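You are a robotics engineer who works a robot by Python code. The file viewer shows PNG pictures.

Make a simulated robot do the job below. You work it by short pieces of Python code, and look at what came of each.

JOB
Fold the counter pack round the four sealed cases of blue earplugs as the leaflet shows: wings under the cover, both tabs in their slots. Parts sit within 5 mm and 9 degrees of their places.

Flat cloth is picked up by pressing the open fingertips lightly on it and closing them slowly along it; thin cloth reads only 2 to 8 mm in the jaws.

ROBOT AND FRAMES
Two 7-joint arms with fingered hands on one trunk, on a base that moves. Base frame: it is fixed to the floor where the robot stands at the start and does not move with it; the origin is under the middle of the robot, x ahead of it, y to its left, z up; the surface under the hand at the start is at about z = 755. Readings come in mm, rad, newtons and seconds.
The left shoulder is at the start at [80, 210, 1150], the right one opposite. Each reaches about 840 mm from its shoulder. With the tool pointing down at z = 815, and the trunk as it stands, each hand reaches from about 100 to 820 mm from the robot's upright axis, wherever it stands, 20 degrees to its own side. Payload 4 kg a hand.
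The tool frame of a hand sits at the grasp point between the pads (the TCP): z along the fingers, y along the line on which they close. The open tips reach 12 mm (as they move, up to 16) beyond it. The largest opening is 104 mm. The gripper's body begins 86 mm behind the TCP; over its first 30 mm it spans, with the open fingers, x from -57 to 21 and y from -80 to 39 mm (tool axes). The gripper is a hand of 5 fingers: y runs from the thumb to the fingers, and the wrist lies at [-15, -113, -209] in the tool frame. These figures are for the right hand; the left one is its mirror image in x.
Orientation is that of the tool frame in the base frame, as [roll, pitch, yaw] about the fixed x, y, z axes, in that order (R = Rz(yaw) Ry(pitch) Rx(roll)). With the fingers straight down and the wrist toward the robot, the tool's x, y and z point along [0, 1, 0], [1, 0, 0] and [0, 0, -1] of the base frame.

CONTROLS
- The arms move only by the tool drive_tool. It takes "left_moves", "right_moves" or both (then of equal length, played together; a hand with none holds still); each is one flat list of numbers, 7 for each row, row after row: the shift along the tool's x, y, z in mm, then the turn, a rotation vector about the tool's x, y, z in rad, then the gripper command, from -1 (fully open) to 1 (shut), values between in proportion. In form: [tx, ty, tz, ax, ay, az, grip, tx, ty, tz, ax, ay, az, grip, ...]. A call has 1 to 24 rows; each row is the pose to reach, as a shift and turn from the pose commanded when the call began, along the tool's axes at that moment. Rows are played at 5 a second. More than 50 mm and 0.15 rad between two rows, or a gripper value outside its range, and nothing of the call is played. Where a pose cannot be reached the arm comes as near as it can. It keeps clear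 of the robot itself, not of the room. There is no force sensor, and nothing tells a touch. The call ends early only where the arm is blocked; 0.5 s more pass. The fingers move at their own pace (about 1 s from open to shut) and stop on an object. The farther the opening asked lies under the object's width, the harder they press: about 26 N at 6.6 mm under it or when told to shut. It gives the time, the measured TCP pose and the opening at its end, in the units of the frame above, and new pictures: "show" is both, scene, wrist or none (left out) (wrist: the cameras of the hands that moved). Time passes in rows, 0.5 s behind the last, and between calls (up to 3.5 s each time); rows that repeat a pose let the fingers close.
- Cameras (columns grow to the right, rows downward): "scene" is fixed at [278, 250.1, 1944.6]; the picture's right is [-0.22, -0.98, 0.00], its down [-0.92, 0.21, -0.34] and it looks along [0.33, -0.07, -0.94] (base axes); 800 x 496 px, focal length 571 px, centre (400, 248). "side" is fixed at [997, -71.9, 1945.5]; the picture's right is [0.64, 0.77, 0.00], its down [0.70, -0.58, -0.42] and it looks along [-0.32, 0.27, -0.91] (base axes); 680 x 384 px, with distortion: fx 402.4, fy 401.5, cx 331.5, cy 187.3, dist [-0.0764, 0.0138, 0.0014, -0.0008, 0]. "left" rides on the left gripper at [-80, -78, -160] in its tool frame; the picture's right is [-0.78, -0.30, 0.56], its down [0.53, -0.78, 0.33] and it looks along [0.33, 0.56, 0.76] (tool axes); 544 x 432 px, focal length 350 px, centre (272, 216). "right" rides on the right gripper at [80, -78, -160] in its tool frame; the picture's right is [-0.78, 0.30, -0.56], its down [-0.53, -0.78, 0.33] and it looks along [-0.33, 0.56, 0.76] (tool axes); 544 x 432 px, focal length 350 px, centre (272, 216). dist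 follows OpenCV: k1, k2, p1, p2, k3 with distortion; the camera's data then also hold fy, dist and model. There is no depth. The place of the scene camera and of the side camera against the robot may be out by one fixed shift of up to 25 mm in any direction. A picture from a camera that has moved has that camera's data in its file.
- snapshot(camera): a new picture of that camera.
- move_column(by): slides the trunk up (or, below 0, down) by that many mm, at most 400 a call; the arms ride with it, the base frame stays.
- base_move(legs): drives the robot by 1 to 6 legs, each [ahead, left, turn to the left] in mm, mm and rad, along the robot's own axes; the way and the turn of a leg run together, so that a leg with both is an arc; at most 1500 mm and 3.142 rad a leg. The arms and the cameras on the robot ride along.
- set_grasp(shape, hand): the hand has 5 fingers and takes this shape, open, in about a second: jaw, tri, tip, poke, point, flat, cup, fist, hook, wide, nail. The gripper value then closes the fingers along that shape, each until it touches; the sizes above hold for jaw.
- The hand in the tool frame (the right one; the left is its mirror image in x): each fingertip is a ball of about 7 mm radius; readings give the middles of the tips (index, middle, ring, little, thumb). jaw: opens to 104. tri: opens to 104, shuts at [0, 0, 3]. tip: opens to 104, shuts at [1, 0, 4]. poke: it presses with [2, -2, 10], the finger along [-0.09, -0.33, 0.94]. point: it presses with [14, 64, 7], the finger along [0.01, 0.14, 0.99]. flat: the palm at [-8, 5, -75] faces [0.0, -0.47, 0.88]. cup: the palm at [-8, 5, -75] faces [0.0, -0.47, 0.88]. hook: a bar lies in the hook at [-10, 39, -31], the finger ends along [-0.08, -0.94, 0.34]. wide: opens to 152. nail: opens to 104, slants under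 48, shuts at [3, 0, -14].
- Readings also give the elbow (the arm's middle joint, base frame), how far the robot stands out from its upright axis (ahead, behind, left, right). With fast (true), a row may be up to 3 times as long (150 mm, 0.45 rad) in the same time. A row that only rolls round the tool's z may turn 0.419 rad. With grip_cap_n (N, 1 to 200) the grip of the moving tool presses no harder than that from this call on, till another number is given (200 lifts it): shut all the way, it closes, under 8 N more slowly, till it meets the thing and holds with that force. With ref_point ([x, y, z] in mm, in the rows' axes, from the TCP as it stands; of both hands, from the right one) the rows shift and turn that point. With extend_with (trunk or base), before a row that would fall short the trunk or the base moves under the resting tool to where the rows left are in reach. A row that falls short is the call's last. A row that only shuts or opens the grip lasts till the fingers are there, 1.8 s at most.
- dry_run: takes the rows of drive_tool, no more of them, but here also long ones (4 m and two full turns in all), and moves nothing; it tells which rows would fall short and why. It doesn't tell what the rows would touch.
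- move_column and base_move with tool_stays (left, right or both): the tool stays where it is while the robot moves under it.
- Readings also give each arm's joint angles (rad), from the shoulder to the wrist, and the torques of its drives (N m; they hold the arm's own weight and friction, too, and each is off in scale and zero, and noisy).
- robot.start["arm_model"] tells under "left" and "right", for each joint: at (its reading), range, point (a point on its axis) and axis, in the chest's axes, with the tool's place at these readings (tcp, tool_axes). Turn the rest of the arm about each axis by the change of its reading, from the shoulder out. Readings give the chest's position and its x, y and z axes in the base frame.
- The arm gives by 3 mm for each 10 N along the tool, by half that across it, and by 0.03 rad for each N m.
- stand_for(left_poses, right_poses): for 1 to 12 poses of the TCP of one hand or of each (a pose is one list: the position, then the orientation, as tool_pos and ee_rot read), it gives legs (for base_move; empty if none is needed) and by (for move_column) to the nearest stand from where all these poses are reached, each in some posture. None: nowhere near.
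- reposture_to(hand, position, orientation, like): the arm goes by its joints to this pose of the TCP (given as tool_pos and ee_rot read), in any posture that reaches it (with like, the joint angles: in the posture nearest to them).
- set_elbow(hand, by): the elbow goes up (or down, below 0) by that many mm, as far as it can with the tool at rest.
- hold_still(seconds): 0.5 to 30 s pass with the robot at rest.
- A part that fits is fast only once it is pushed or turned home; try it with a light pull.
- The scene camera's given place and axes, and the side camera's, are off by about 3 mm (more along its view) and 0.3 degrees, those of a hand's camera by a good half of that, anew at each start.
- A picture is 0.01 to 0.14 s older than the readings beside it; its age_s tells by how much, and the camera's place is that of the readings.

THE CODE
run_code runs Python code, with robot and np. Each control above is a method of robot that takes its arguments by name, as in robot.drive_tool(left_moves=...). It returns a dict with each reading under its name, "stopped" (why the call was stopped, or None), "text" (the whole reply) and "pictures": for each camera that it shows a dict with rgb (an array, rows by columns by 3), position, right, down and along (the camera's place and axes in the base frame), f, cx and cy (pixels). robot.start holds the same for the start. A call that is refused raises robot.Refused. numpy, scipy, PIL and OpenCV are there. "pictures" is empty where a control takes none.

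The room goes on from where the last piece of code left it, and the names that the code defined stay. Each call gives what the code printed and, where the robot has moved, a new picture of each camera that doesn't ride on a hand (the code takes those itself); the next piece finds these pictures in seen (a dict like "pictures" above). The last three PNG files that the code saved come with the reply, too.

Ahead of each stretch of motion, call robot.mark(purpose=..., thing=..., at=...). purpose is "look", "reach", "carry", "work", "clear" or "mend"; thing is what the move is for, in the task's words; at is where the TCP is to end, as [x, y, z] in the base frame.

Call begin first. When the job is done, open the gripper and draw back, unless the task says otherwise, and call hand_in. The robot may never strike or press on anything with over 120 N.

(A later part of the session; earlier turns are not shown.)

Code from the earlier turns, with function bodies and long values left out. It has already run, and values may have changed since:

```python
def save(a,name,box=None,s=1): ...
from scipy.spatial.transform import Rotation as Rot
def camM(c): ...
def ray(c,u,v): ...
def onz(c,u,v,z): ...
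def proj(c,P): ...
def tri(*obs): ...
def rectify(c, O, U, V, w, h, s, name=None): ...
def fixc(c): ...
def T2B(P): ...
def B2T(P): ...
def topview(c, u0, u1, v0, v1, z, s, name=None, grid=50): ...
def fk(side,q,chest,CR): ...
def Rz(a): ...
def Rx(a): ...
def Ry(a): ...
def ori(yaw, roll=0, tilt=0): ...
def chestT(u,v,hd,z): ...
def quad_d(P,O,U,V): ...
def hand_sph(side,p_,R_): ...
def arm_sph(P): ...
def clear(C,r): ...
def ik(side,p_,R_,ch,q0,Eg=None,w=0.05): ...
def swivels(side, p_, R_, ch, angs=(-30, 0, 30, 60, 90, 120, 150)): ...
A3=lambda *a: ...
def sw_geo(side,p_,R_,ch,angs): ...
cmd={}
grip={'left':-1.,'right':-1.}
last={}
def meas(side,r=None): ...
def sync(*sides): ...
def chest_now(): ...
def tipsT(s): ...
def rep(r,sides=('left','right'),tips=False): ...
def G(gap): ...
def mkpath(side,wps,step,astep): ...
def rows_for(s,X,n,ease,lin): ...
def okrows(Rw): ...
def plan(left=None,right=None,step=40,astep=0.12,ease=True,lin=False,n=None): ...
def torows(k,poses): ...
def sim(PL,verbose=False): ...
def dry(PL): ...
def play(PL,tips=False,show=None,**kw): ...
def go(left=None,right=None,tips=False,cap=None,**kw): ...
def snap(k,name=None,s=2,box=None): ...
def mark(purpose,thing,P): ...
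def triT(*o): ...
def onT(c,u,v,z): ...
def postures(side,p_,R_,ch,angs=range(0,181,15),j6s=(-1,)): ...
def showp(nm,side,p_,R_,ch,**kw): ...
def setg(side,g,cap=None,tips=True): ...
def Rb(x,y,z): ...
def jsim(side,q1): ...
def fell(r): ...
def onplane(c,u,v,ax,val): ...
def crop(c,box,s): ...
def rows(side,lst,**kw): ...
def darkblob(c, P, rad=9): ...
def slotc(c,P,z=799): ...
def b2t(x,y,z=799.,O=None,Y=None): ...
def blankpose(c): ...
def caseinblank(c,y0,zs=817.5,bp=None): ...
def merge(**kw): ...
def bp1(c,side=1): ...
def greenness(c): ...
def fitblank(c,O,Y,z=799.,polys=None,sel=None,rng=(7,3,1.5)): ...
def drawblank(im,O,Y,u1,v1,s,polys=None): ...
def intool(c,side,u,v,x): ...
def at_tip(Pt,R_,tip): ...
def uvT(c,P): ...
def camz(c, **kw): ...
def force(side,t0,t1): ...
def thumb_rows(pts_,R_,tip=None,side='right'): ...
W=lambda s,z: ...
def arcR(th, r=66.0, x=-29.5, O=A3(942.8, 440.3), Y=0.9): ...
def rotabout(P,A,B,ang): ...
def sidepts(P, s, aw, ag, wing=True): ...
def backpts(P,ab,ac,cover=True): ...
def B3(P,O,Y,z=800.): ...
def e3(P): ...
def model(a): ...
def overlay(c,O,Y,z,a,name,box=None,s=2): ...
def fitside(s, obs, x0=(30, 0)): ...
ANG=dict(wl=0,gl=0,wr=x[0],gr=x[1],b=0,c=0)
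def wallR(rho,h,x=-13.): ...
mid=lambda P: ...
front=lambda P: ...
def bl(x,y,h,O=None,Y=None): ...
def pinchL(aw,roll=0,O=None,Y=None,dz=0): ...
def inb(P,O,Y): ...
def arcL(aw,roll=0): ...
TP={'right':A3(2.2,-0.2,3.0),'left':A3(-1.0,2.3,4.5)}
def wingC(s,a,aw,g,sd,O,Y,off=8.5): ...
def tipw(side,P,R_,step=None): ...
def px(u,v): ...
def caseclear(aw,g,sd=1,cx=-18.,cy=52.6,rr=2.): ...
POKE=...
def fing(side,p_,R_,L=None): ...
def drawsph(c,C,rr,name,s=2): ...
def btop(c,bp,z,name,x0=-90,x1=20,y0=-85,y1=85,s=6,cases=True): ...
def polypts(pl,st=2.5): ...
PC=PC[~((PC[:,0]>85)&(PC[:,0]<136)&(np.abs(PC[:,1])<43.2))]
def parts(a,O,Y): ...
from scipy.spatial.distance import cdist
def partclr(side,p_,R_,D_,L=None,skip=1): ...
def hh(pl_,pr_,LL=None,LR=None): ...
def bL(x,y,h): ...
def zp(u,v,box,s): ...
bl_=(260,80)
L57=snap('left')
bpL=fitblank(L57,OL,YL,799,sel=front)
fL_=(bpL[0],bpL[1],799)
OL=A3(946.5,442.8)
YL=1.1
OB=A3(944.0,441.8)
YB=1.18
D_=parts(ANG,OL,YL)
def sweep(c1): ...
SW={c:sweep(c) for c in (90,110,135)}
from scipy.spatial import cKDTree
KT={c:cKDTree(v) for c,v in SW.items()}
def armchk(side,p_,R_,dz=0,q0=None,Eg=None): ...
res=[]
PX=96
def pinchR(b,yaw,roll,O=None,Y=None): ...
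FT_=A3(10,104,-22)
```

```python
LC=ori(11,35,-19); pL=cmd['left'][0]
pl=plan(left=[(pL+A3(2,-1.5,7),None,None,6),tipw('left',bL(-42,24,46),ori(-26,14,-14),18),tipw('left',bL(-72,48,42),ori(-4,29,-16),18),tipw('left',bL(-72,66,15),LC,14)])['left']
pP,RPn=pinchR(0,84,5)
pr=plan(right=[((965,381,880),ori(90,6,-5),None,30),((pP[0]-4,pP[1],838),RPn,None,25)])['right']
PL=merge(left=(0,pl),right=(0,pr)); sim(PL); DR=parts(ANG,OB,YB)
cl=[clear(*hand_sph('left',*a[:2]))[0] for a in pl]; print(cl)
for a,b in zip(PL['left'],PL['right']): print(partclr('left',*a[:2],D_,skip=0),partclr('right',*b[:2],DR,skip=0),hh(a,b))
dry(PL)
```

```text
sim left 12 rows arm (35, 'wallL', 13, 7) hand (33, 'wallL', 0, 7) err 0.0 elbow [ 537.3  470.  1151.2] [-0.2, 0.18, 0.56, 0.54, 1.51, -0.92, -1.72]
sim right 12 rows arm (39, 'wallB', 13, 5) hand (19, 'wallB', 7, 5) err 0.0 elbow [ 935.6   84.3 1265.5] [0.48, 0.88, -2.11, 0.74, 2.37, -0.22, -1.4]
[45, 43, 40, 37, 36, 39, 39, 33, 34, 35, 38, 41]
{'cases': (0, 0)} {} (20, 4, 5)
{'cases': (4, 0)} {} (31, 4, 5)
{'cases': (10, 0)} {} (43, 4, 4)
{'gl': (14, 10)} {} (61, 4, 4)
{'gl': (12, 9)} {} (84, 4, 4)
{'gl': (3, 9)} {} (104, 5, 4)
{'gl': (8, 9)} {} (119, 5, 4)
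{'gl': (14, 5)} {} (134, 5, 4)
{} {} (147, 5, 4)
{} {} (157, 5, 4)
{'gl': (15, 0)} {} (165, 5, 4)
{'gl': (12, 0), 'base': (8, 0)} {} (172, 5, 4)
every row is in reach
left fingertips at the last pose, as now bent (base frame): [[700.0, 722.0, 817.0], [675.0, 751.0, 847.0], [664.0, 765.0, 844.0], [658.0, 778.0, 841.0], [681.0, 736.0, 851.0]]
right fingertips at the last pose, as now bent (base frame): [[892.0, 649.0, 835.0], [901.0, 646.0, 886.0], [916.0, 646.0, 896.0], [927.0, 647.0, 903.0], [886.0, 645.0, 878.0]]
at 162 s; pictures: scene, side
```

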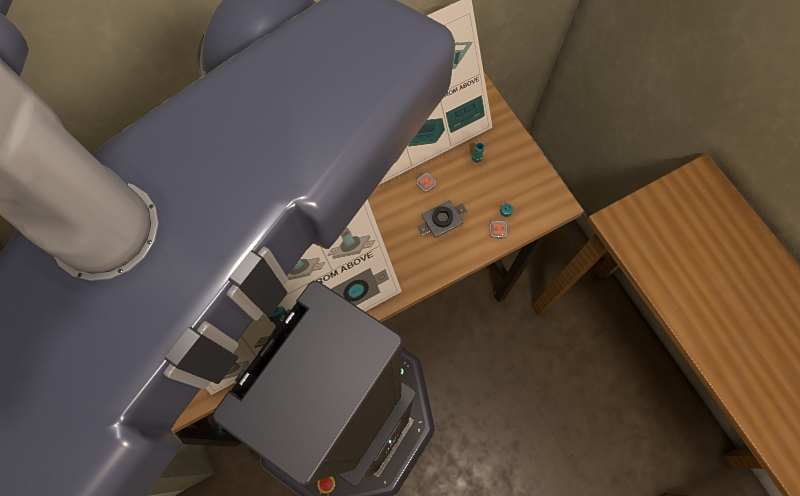

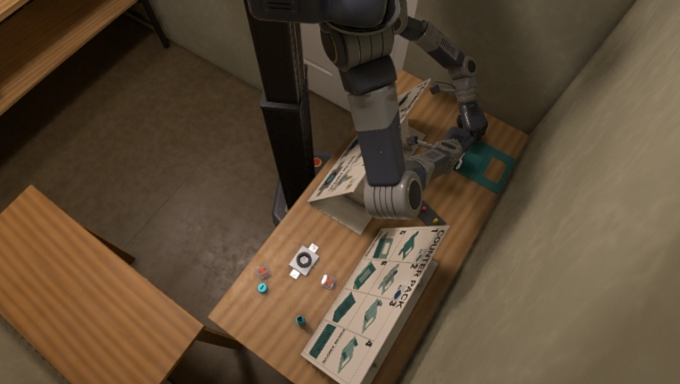

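```python
pl=plan(left=[(pL+A3(2,-1.5,7),None,None,6),tipw('left',bL(-46,21,52),ori(-26,14,-14),20),tipw('left',bL(-76,46,46),ori(-4,29,-16),18),tipw('left',bL(-72,66,15),LC,14)])['left']
PL=merge(left=(0,pl),right=(2,pr)); sim(PL)
cl=[clear(*hand_sph('left',*a[:2]))[0] for a in pl]; print(cl,[partclr('left',*a[:2],D_,skip=0).get('gl') for a in pl])
mark('reach','back panel and cover of the pack',pr[-1][0])
r=play(PL,True)
r=robot.set_grasp(shape='nail',hand='right'); grip['right']=-1; rep(r,('right',),True)
R58=snap('right'); L58=snap('left')
bpR=fitblank(R58,OB,YB,800); bpL=fitblank(L58,OL,YL,799); print(bpR,bpL)
overlay(R58,bpR[0],bpR[1],800,ANG,'a.png'); overlay(L58,bpL[0],bpL[1],799,ANG,'b.png'); btop(R58,bpR,817.5,'c.png')
```

```text
sim left 12 rows arm (37, 'wallL', 13, 7) hand (30, 'K', 8, 4) err 0.0 elbow [ 537.   470.3 1151.2] [-0.19, 0.18, 0.55, 0.54, 1.51, -0.92, -1.72]
sim right 12 rows arm (39, 'wallB', 13, 7) hand (19, 'wallB', 7, 7) err 0.0 elbow [ 935.4   84.1 1265.3] [0.48, 0.88, -2.1, 0.74, 2.37, -0.22, -1.39]
[45, 43, 38, 32, 30, 34, 40, 35, 36, 37, 39, 41] [None, None, None, None, None, (10, 9), (15, 9), None, None, None, None, (12, 0)]
["left joints allow a turn about the tool's z of: [0.349, -0.524]", "right joints allow a turn about the tool's z of: [0.524, -0.698]"]
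t 165.8 chest [ 528.6  247.4 1449.5] hd 28.2
left [872.3 510.1 818.2] dev [ 0.1 -0.6  2. ] [-0.1  0.2 -0.2] gap 0.0 elbow [ 533.6  469.3 1152.4] clr (43, 'wallL', 13) (41, 'wallL', 0) q [-0.19, 0.17, 0.53, 0.56, 1.52, -0.92, -1.71]
   tips tool [[-4.1, -0.2, 2.8], [9.3, -2.7, -47.3], [25.7, -7.3, -54.7], [38.1, -8.0, -61.1], [-6.0, -3.2, -41.6]] 
   tips T [[873.0, 505.2, 818.2], [852.7, 541.8, 848.9], [846.1, 558.5, 844.2], [843.5, 572.1, 842.2], [853.9, 525.9, 852.7]]
right [1035.9  384.4  836. ] dev [-1.9 -0.4 -2. ] [ 0.1 -0.2  0. ] gap 0.0 elbow [ 928.3   80.6 1260.4] clr (44, 'wallB', 13) (21, 'wallB', 7) q [0.5, 0.87, -2.09, 0.76, 2.31, -0.21, -1.37]
   tips tool [[2.2, -0.3, 1.8], [-9.4, -4.6, -47.3], [-25.0, -6.6, -56.5], [-37.6, -7.7, -61.8], [5.6, -2.2, -41.6]] 
   tips T [[1033.9, 384.3, 834.0], [1040.5, 379.1, 883.9], [1054.9, 375.6, 894.5], [1066.8, 373.2, 900.9], [1026.4, 383.1, 876.9]]
t 166.8 chest [ 528.5  247.3 1449.5] hd 28.2
right [1035.8  384.4  836.1] dev [-2.  -0.4 -1.9] [ 0.1 -0.2  0. ] gap 96.6 elbow [ 928.3   80.6 1260.4] clr (44, 'wallB', 13) (21, 'wallB', 7) q [0.5, 0.87, -2.09, 0.76, 2.31, -0.21, -1.37]
   tips tool [[0.7, 55.6, 3.4], [-9.4, -4.6, -47.3], [-25.0, -6.6, -56.5], [-37.6, -7.7, -61.8], [0.0, -57.3, 1.8]] 
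   tips T [[1041.2, 439.8, 832.8], [1040.4, 379.2, 884.0], [1054.8, 375.6, 894.6], [1066.7, 373.3, 901.0], [1030.0, 327.4, 834.2]]
(array([943.5, 440.5]), 1.08, (186, 0.24)) (array([944.9, 443.2]), 1.08, (167, 0.25))
at 167 s; pictures: scene, side, a.png, b.png, c.png
```

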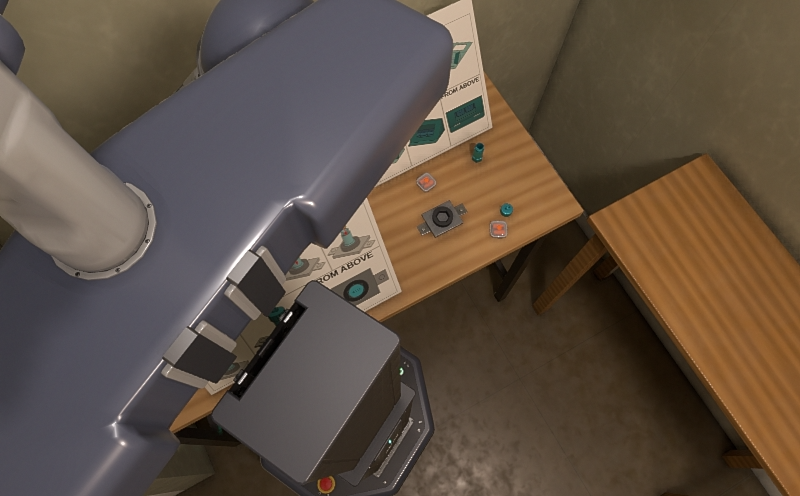

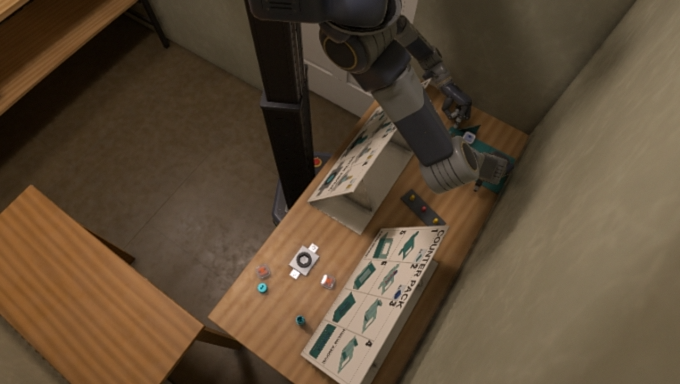

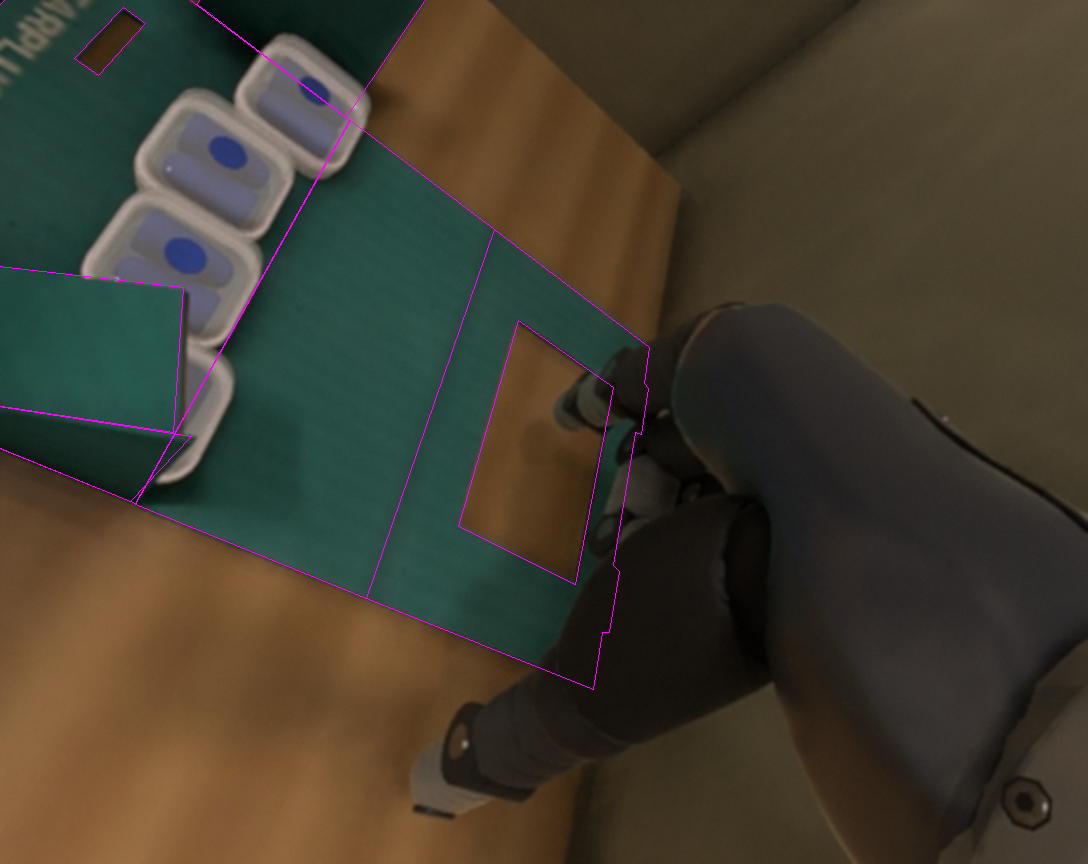

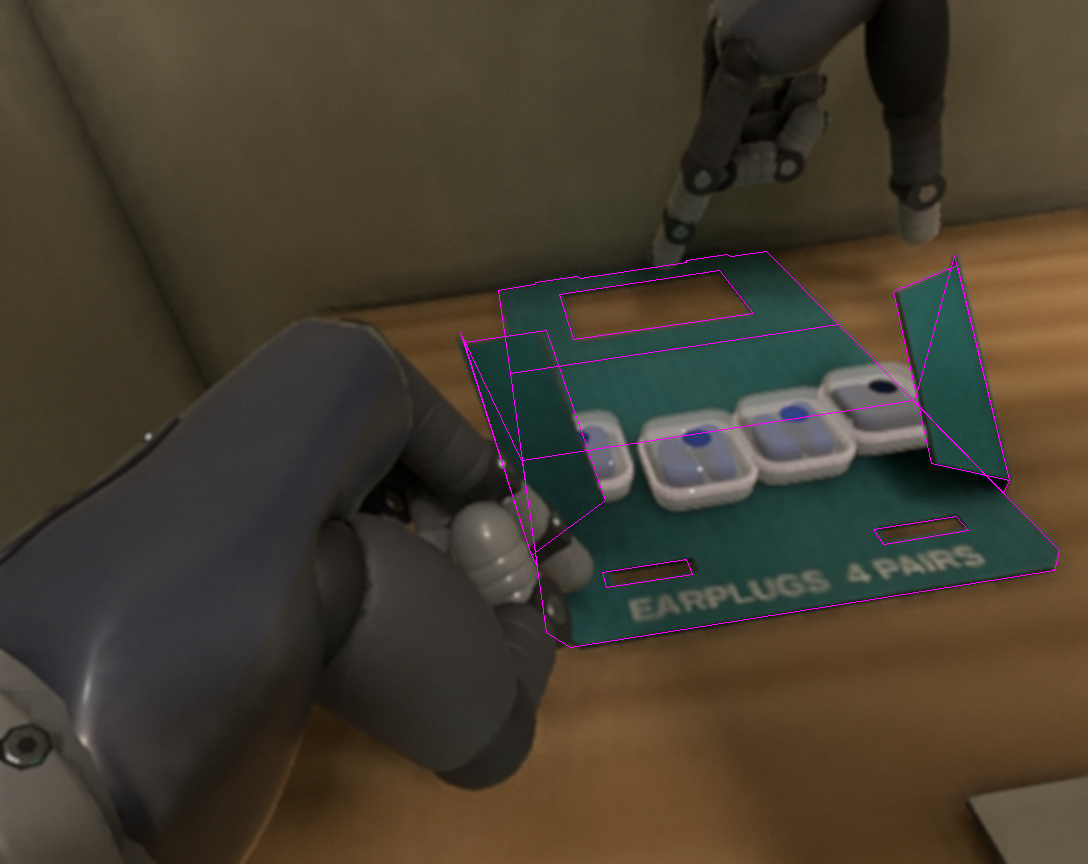

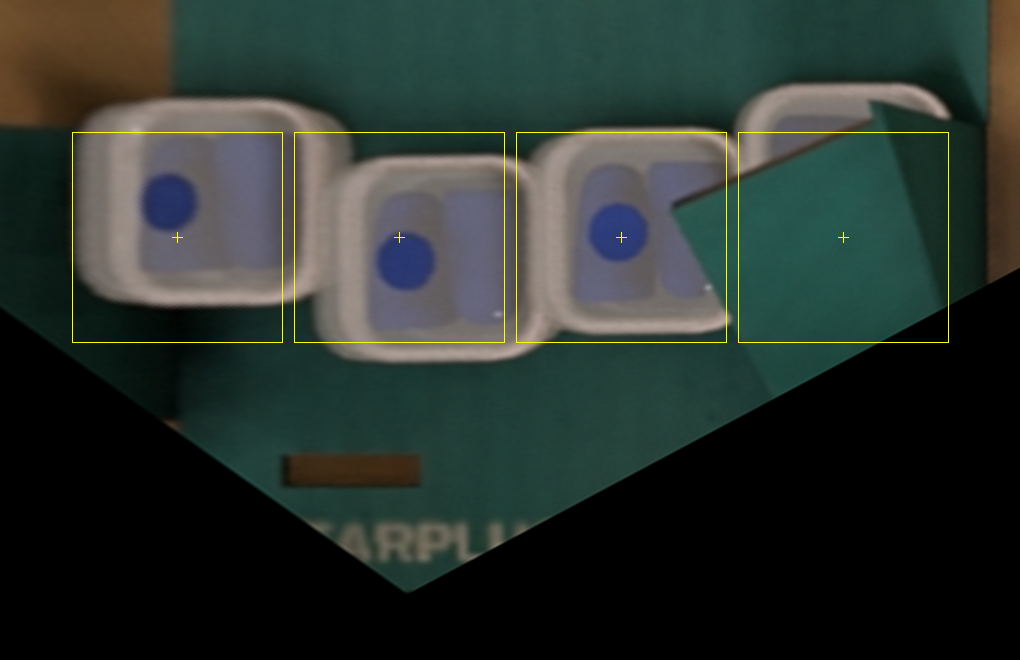

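```python
OL=A3(944.9,443.2); YL=1.08; OB=A3(943.6,440.7); YB=1.1; TP['left']=A3(-3.6,-0.2,2.8)
for y0 in (55.5,18.5,-18.5): print(caseinblank(R58,y0,817.5,bpR),caseinblank(L58,y0,816.5,bpL))
D_=parts(ANG,OL,YL)
for o in ((11,35,-19),(11,28,-26),(15,25,-24),(5,25,-28)):
    w=tipw('left',bL(-44.3,17.5,10),ori(*o)); print(o,partclr('left',*w[:2],{k:D_[k] for k in('wl','gl','base')},skip=0),clear(*hand_sph('left',*w[:2])),armchk('left',*w[:2]))
```

```text
[-13.8  56.8] [-18.3  57.8]
[-23.6  17.4] [-24.5  15.9]
[-18.7 -17.9] [-19.7 -19. ]
(11, 35, -19) {'wl': (-5, 12), 'gl': (-6, 7), 'base': (2, 0)} (28, 'K', 8) (np.float64(0.0), (66, 'K', 12), array([ 545.,  464., 1153.]), [-0.38, 0.21, 0.54, 0.47, 1.71, -0.79, -1.8])
(11, 28, -26) {'wl': (4, 12), 'gl': (-7, 9), 'base': (2, 0)} (16, 'K', 8) (np.float64(0.0), (48, 'K', 12), array([ 526.,  457., 1150.]), [-0.53, 0.15, 0.58, 0.5, 2.02, -0.74, -2.11])
(15, 25, -24) {'wl': (9, 12), 'gl': (-9, 9), 'base': (2, 0)} (20, 'K', 8) (np.float64(0.1), (31, 'K', 13), array([ 500.,  459., 1149.]), [-0.66, 0.07, 0.48, 0.63, 2.34, -0.54, -2.2])
(5, 25, -28) {'wl': (3, 12), 'gl': (-6, 9), 'base': (2, 0)} (15, 'K', 8) (np.float64(0.0), (56, 'K', 12), array([ 537.,  460., 1152.]), [-0.46, 0.18, 0.59, 0.46, 1.89, -0.81, -2.15])
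at 167 s; pictures: none, as the robot has not moved
```

```python
out=[]
for yaw in range(-45,16,10):
  for roll in range(-5,36,8):
    for tilt in (-10,-19,-28,-36):
        R_=ori(yaw,roll,tilt); w=tipw('left',bL(-44.3,16.5,12),R_); C,rr=fing('left',*w[:2])
        cw=min((cdist(C,D_[k]).min(1)-rr).min() for k in ('wl','gl','gr')); cc=(cdist(C[1:],D_['cases']).min(1)-rr[1:]).min(); hk=clear(*hand_sph('left',*w[:2]))[0]
        if cw>3 and hk>=17 and cc>2: out.append((round(np.degrees(Rot.from_matrix(R_@LC.T).magnitude())),(yaw,roll,tilt),round(cw),round(cc),hk))
for o in sorted(out)[:10]: print(o)
```

```text
(39, (-15, -5, -28), 7, 7, 17)
(40, (-15, -5, -36), 8, 8, 17)
(45, (-35, 19, -10), 5, 2, 38)
(47, (-35, 11, -10), 3, 3, 49)
(49, (-35, -5, -19), 3, 6, 18)
(49, (-35, 3, -10), 7, 4, 30)
(53, (-45, 11, -19), 4, 4, 28)
(53, (-35, -5, -10), 9, 4, 19)
(54, (-45, -5, -28), 3, 6, 49)
(54, (-45, 3, -19), 5, 5, 47)
at 167 s; pictures: none, as the robot has not moved
```

```python
LN=ori(-36,14,-11)
pl=plan(left=[tipw('left',bL(-72,38,20),ori(-18,24,-14),16),tipw('left',bL(-57,17,13),LN,14),tipw('left',bL(-50,16.8,10.5),LN,7),tipw('left',bL(-45,16.8,10.5),LN,4)])['left']
pP,RPn=pinchR(0,84,4)
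pr=plan(right=[((pP[0],pP[1],826),RPn,G(62),8),((pP[0],pP[1],803),RPn,G(44),7)])['right']
PL=merge(left=(0,pl),right=(len(pl)-len(pr),pr)); sim(PL)
print([clear(*hand_sph('left',*a[:2]))[0] for a in pl],[partclr('left',*a[:2],{k:D_[k] for k in('wl','gl','cases')},skip=0) for a in pl])
mark('mend','second blue case',pl[-1][0])
r=play(PL,True)
R59=snap('right'); L59=snap('left')
bpR=fitblank(R59,OB,YB,800); bpL=fitblank(L59,OL,YL,799); print(bpR,bpL)
for y0 in (18.5,-18.5): print(caseinblank(R59,y0,817.5,bpR),caseinblank(L59,y0,816.5,bpL))
overlay(R59,bpR[0],bpR[1],800,ANG,'a.png'); overlay(L59,bpL[0],bpL[1],799,ANG,'b.png'); btop(L59,bpL,816.5,'c.png')
```

```text
sim left 11 rows arm (26, 'wallL', 13, 3) hand (24, 'wallL', 0, 3) err 0.0 elbow [ 606.1  498.4 1170.5] [-0.18, 0.45, 0.26, 0.41, 0.97, -0.97, -1.75]
sim right 11 rows arm (32, 'wallB', 13, 7) hand (13, 'wallB', 7, 8) err 0.0 elbow [ 901.6  106.5 1229.6] [0.36, 0.73, -1.81, 0.46, 2.39, -0.37, -1.65]
[35, 30, 26, 24, 25, 32, 43, 48, 48, 48, 48] [{'wl': (14, 5), 'gl': (12, 0)}, {'wl': (12, 5), 'gl': (10, 5)}, {'wl': (12, 9), 'gl': (6, 5)}, {'wl': (8, 9), 'gl': (1, 5)}, {'wl': (10, 9), 'gl': (-2, 5)}, {'wl': (6, 12), 'gl': (-8, 9)}, {'gl': (-3, 12), 'cases': (14, 5)}, {'gl': (0, 10), 'cases': (11, 1)}, {'gl': (1, 10), 'cases': (5, 1)}, {'gl': (3, 10), 'cases': (3, 1)}, {'gl': (3, 10), 'cases': (2, 1)}]
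["left joints allow a turn about the tool's z of: [0.175, -0.698]", "right joints allow a turn about the tool's z of: [0.524, -0.349]"]
t 170.2 chest [ 528.2  247.7 1451. ] hd 28.2
left [901.6 463.7 816.1] dev [-0.3  1.1  3.7] [ 0.2 -0.4  0. ] gap 0.0 elbow [ 597.4  493.1 1168.7] clr (50, 'wallL', 13) (48, 'wallL', 0) q [-0.2, 0.42, 0.26, 0.46, 0.96, -0.98, -1.73]
   tips tool [[-2.4, 0.5, 2.7], [9.3, -2.7, -47.3], [25.7, -7.3, -54.7], [37.2, -8.8, -62.3], [-6.0, -3.2, -41.6]] 
   tips T [[900.6, 460.8, 814.2], [904.5, 486.6, 858.5], [910.7, 503.9, 860.9], [916.4, 515.8, 865.2], [894.8, 473.5, 856.5]]
right [1041.2  385.5  804.2] dev [0.  1.9 1.2] [ 0.1 -0.1  0.1] gap 44.0 elbow [ 899.1  104.4 1227.6] clr (33, 'wallB', 13) (14, 'wallB', 7) q [0.38, 0.73, -1.79, 0.48, 2.34, -0.36, -1.62]
   tips tool [[0.9, 28.8, -13.2], [-9.4, -4.6, -47.3], [-24.5, -6.6, -55.4], [-36.3, -8.5, -61.8], [1.3, -29.9, -15.0]] 
   tips T [[1042.3, 414.3, 817.3], [1046.7, 380.2, 852.0], [1060.9, 376.7, 861.2], [1071.9, 373.7, 868.4], [1035.8, 356.0, 819.0]]
(array([943.6, 440.7]), 1.1, (0, nan)) (array([946.3, 464.1]), 0.72, (2, 0.0))
[-12.1   7.4] [-9.7 24.5]
[-10.9 -28.5] [-12.1 -20. ]
at 170 s; pictures: scene, side, a.png, b.png, c.png
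```

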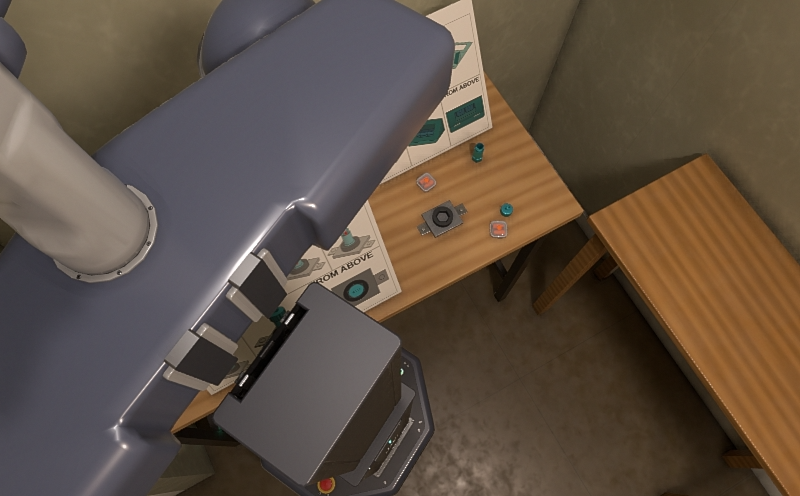

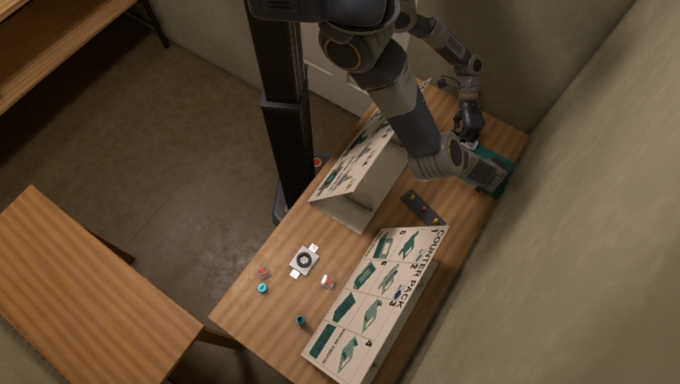

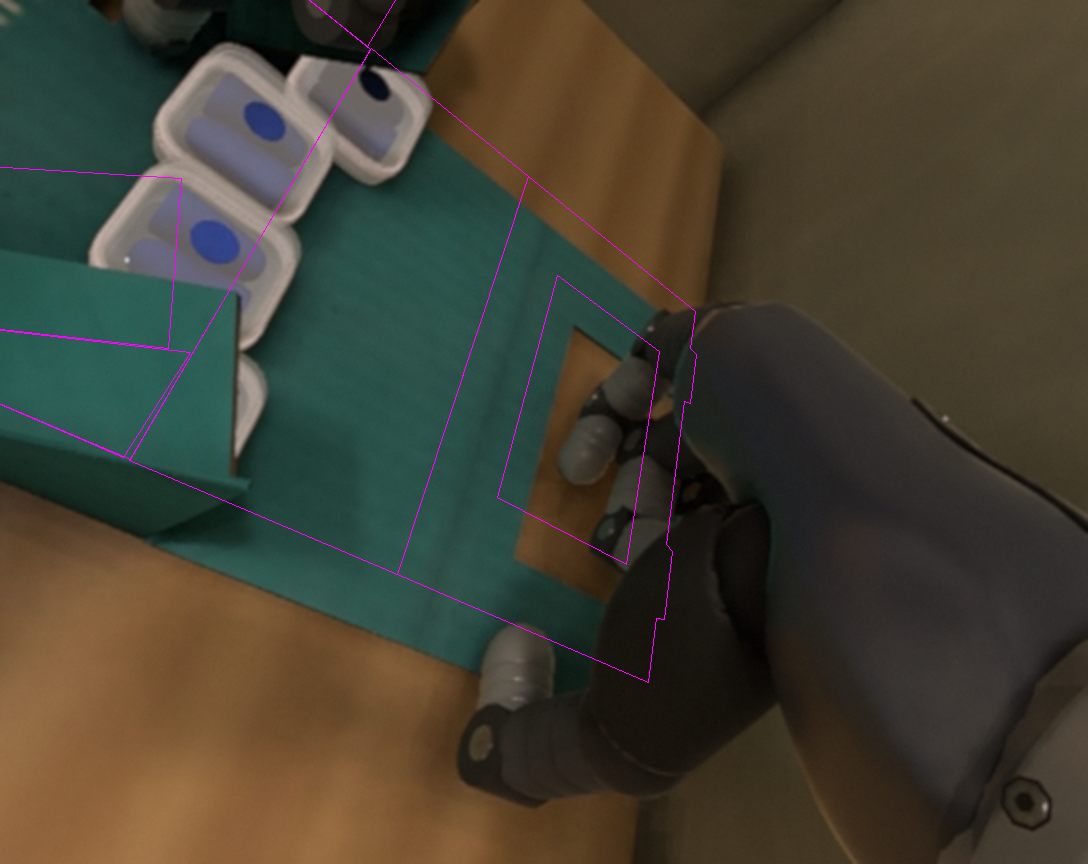

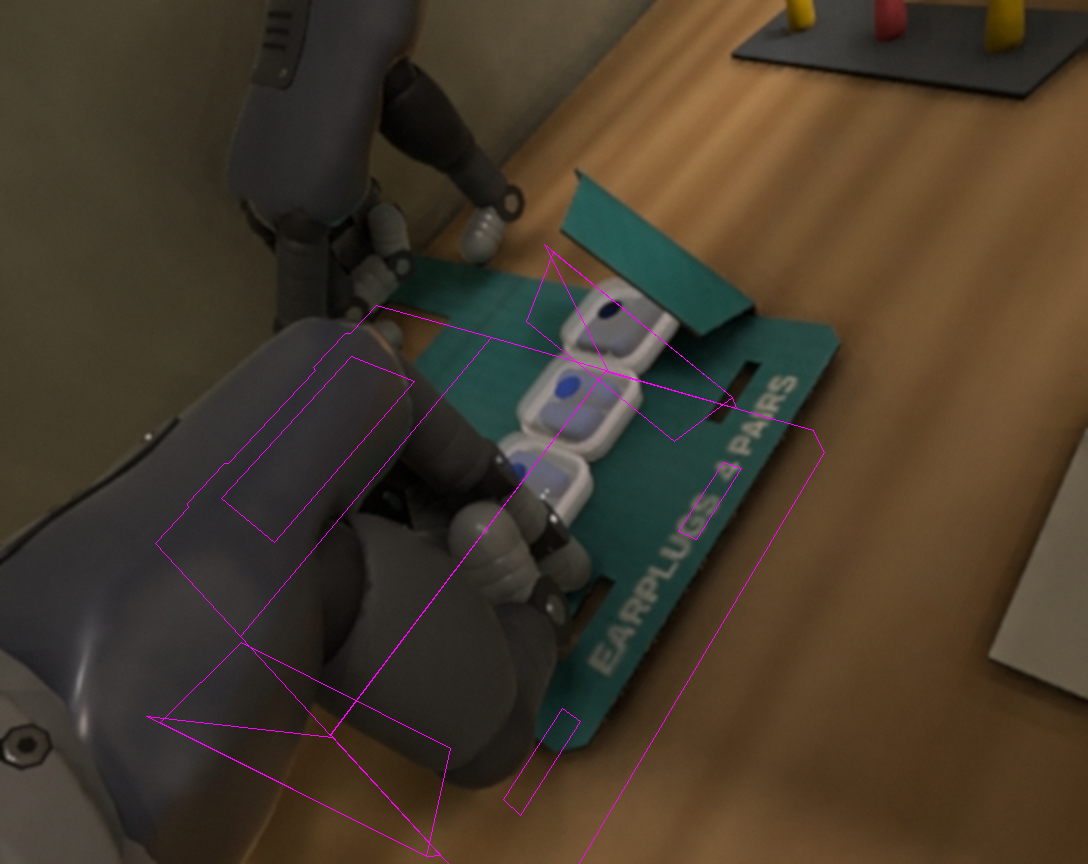

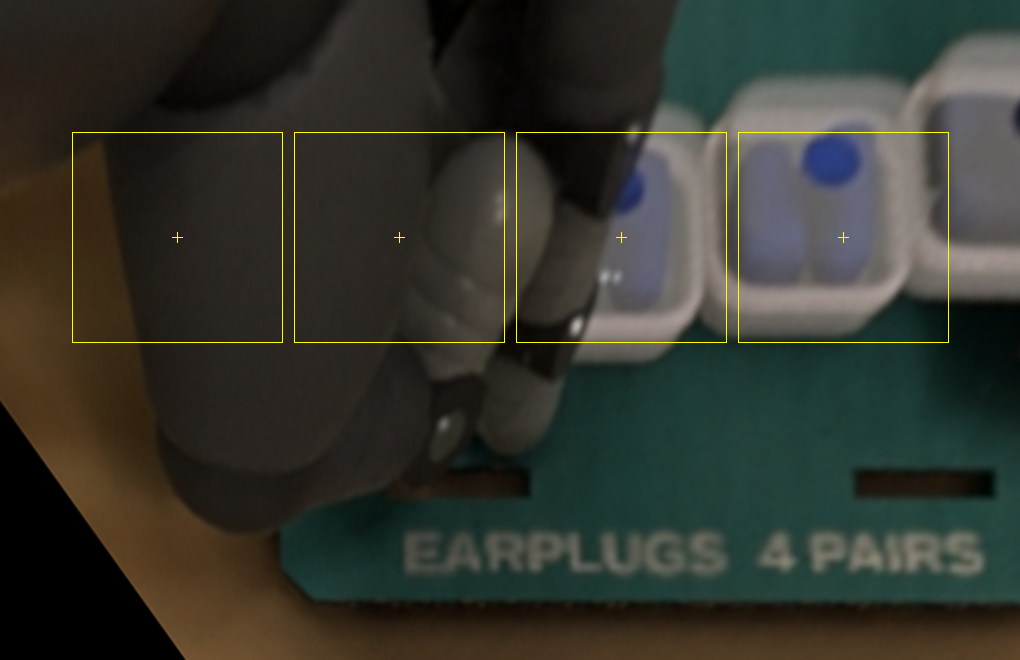

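```python
best=None
for du in (4,8,12):
    for dv in (-16,-11,-6):
        b=fitblank(R59,OB+A3(du,dv),YB,800)
        if b[2][0]>20 and (best is None or b[2][0]>best[2][0]): best=b
bpR=best; print(bpR)
for z in (799,802,805): print(z,fitblank(L59,bpR[0]+A3(2,2),bpR[1],z,sel=front))
save(R59,'a.png',(0,0,300,240),3.6); save(L59,'b.png',(200,60,480,400),3)
overlay(R59,bpR[0],bpR[1],800,ANG,'c.png')
```

```text
(array([954.1, 426.9]), 0.63, (110, 0.23))
799 (array([960. , 429.1]), 0.38, (113, 0.15))
802 (array([958.5, 431.5]), 0.32, (109, 0.19))
805 (array([957., 434.]), 0.35, (104, 0.18))
at 170 s; pictures: a.png, b.png, c.png
```

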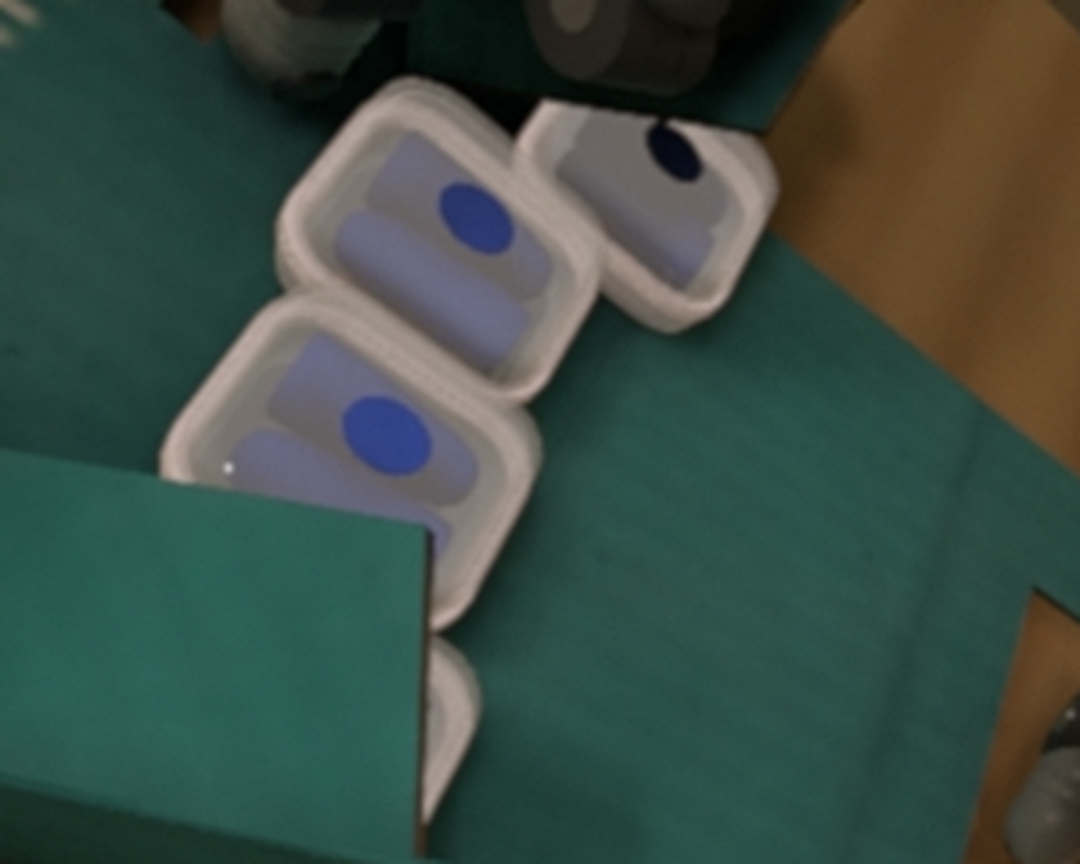

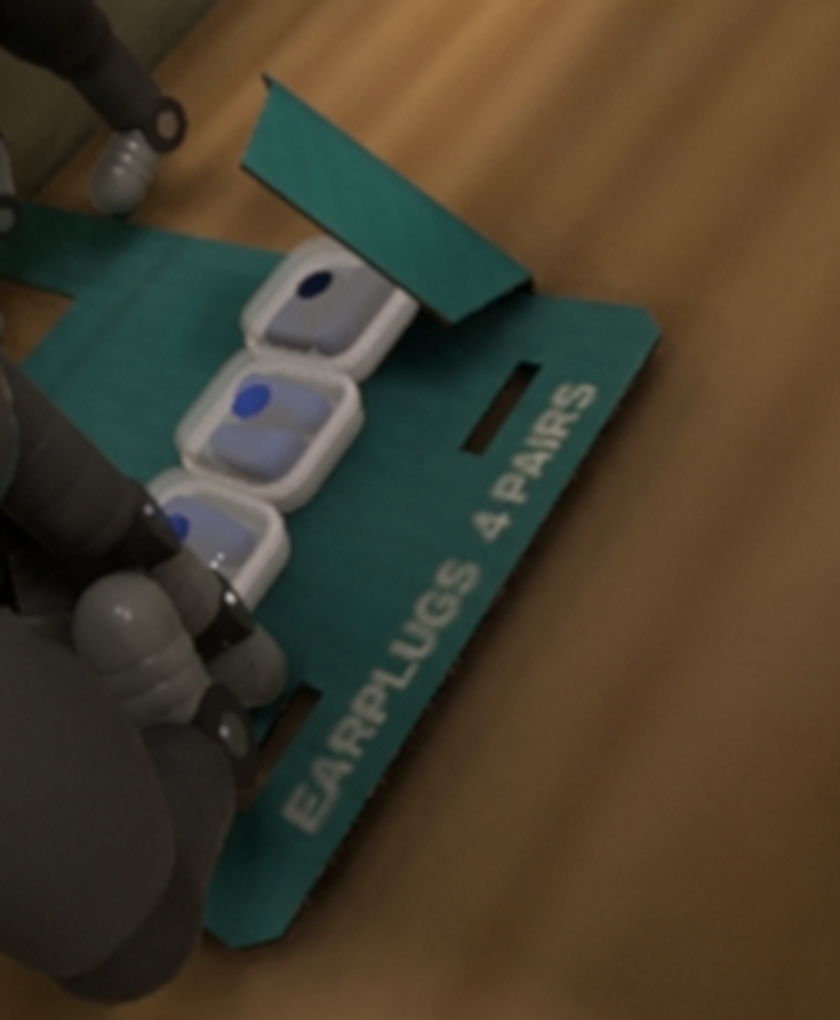

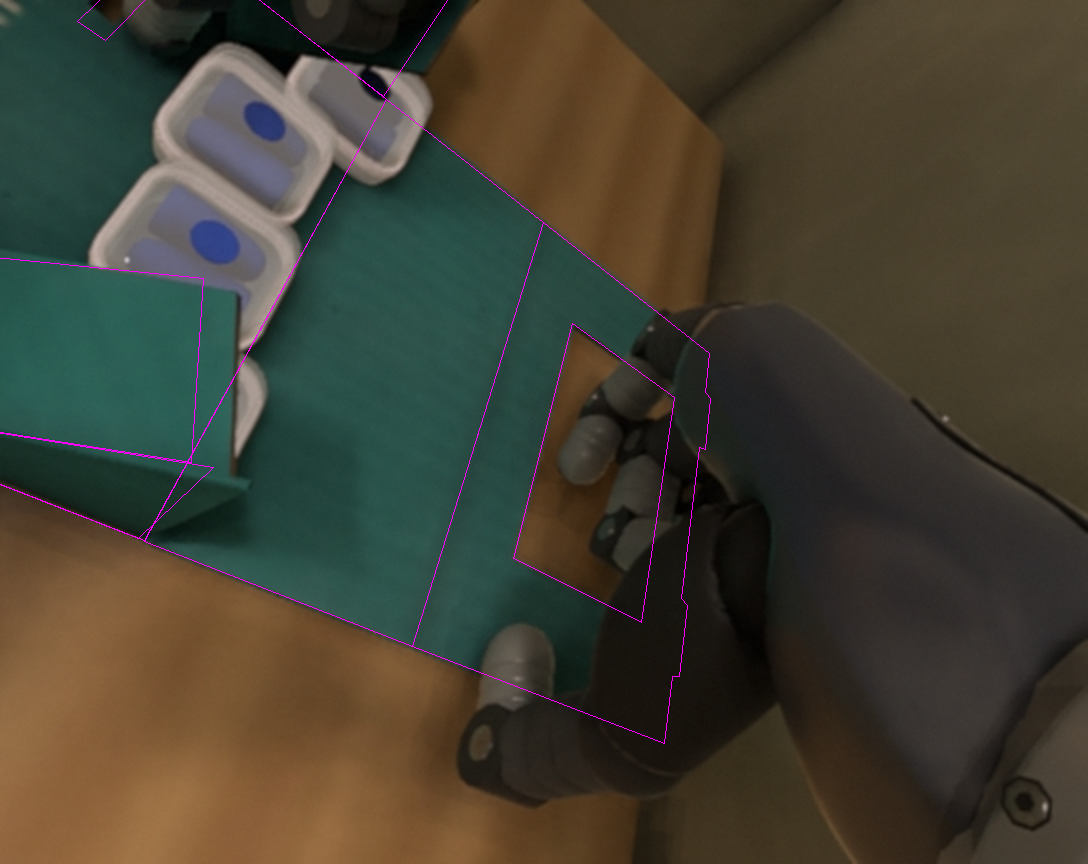

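```python
pL=cmd['left'][0]
pl=rows('left',[(pL+A3(-7,1,8),),(pL+A3(-18,1,20),),(pL+A3(-22,-6,28),)])
OB=A3(954.1,426.9); YB=0.6; OL=A3(956,429); YL=0.5
D_=parts(ANG,OL,YL)
cl=[clear(*hand_sph('left',*a[:2]))[0] for a in pl]; print(cl,[partclr('left',*a[:2],{k:D_[k] for k in('wl','gl','cases')},skip=0) for a in pl]); sim({'left':pl})
if min(cl)>=10:
    mark('mend','left wing of the pack',pl[-1][0])
    r=play({'left':pl},True)
    R60=snap('right'); L60=snap('left')
    bpR=fitblank(R60,OB,YB,800); bpL=fitblank(L60,OL,YL,799); print(bpR,bpL)
    for y0 in (18.5,-18.5): print(caseinblank(R60,y0,817.5,bpR))
    overlay(R60,bpR[0],bpR[1],800,ANG,'a.png'); overlay(L60,bpL[0],bpL[1],799,ANG,'b.png'); btop(R60,bpR,817.5,'c.png',-70,40)
```

```text
[47, 46, 36] [{'wl': (10, 12), 'gl': (-8, 12)}, {'gl': (5, 9)}, {'gl': (12, 12)}]
sim left 3 rows arm (49, 'wallL', 13, 0) hand (36, 'K', 8, 2) err 0.0 elbow [ 559.7  481.  1157.1] [-0.24, 0.27, 0.24, 0.74, 0.95, -1.05, -1.58]
["left joints allow a turn about the tool's z of: [0.698, -0.698]"]
t 171.3 chest [ 529.9  247.3 1450.2] hd 28.2
left [880.  456.9 841.7] dev [0.1 0.3 1.3] [ 0.2  0.2 -0.1] gap 0.0 elbow [ 555.8  477.2 1154.7] clr (56, 'wallL', 13) (36, 'K', 8) q [-0.24, 0.26, 0.24, 0.77, 0.94, -1.06, -1.56]
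   tips tool [[-1.6, -0.4, 3.2], [9.3, -2.7, -47.3], [25.7, -7.3, -54.7], [37.2, -8.8, -62.3], [-6.0, -3.2, -41.6]] 
   tips T [[878.7, 454.9, 839.0], [883.3, 479.7, 884.1], [889.6, 497.1, 886.4], [895.4, 508.9, 890.7], [873.6, 466.7, 882.2]]
(array([954. , 427.4]), 0.31, (115, 0.21)) (array([955.4, 428.9]), 0.29, (119, 0.13))
[-23.6  19.4]
[-18.6 -16.8]
at 171 s; pictures: scene, side, a.png, b.png, c.png
```

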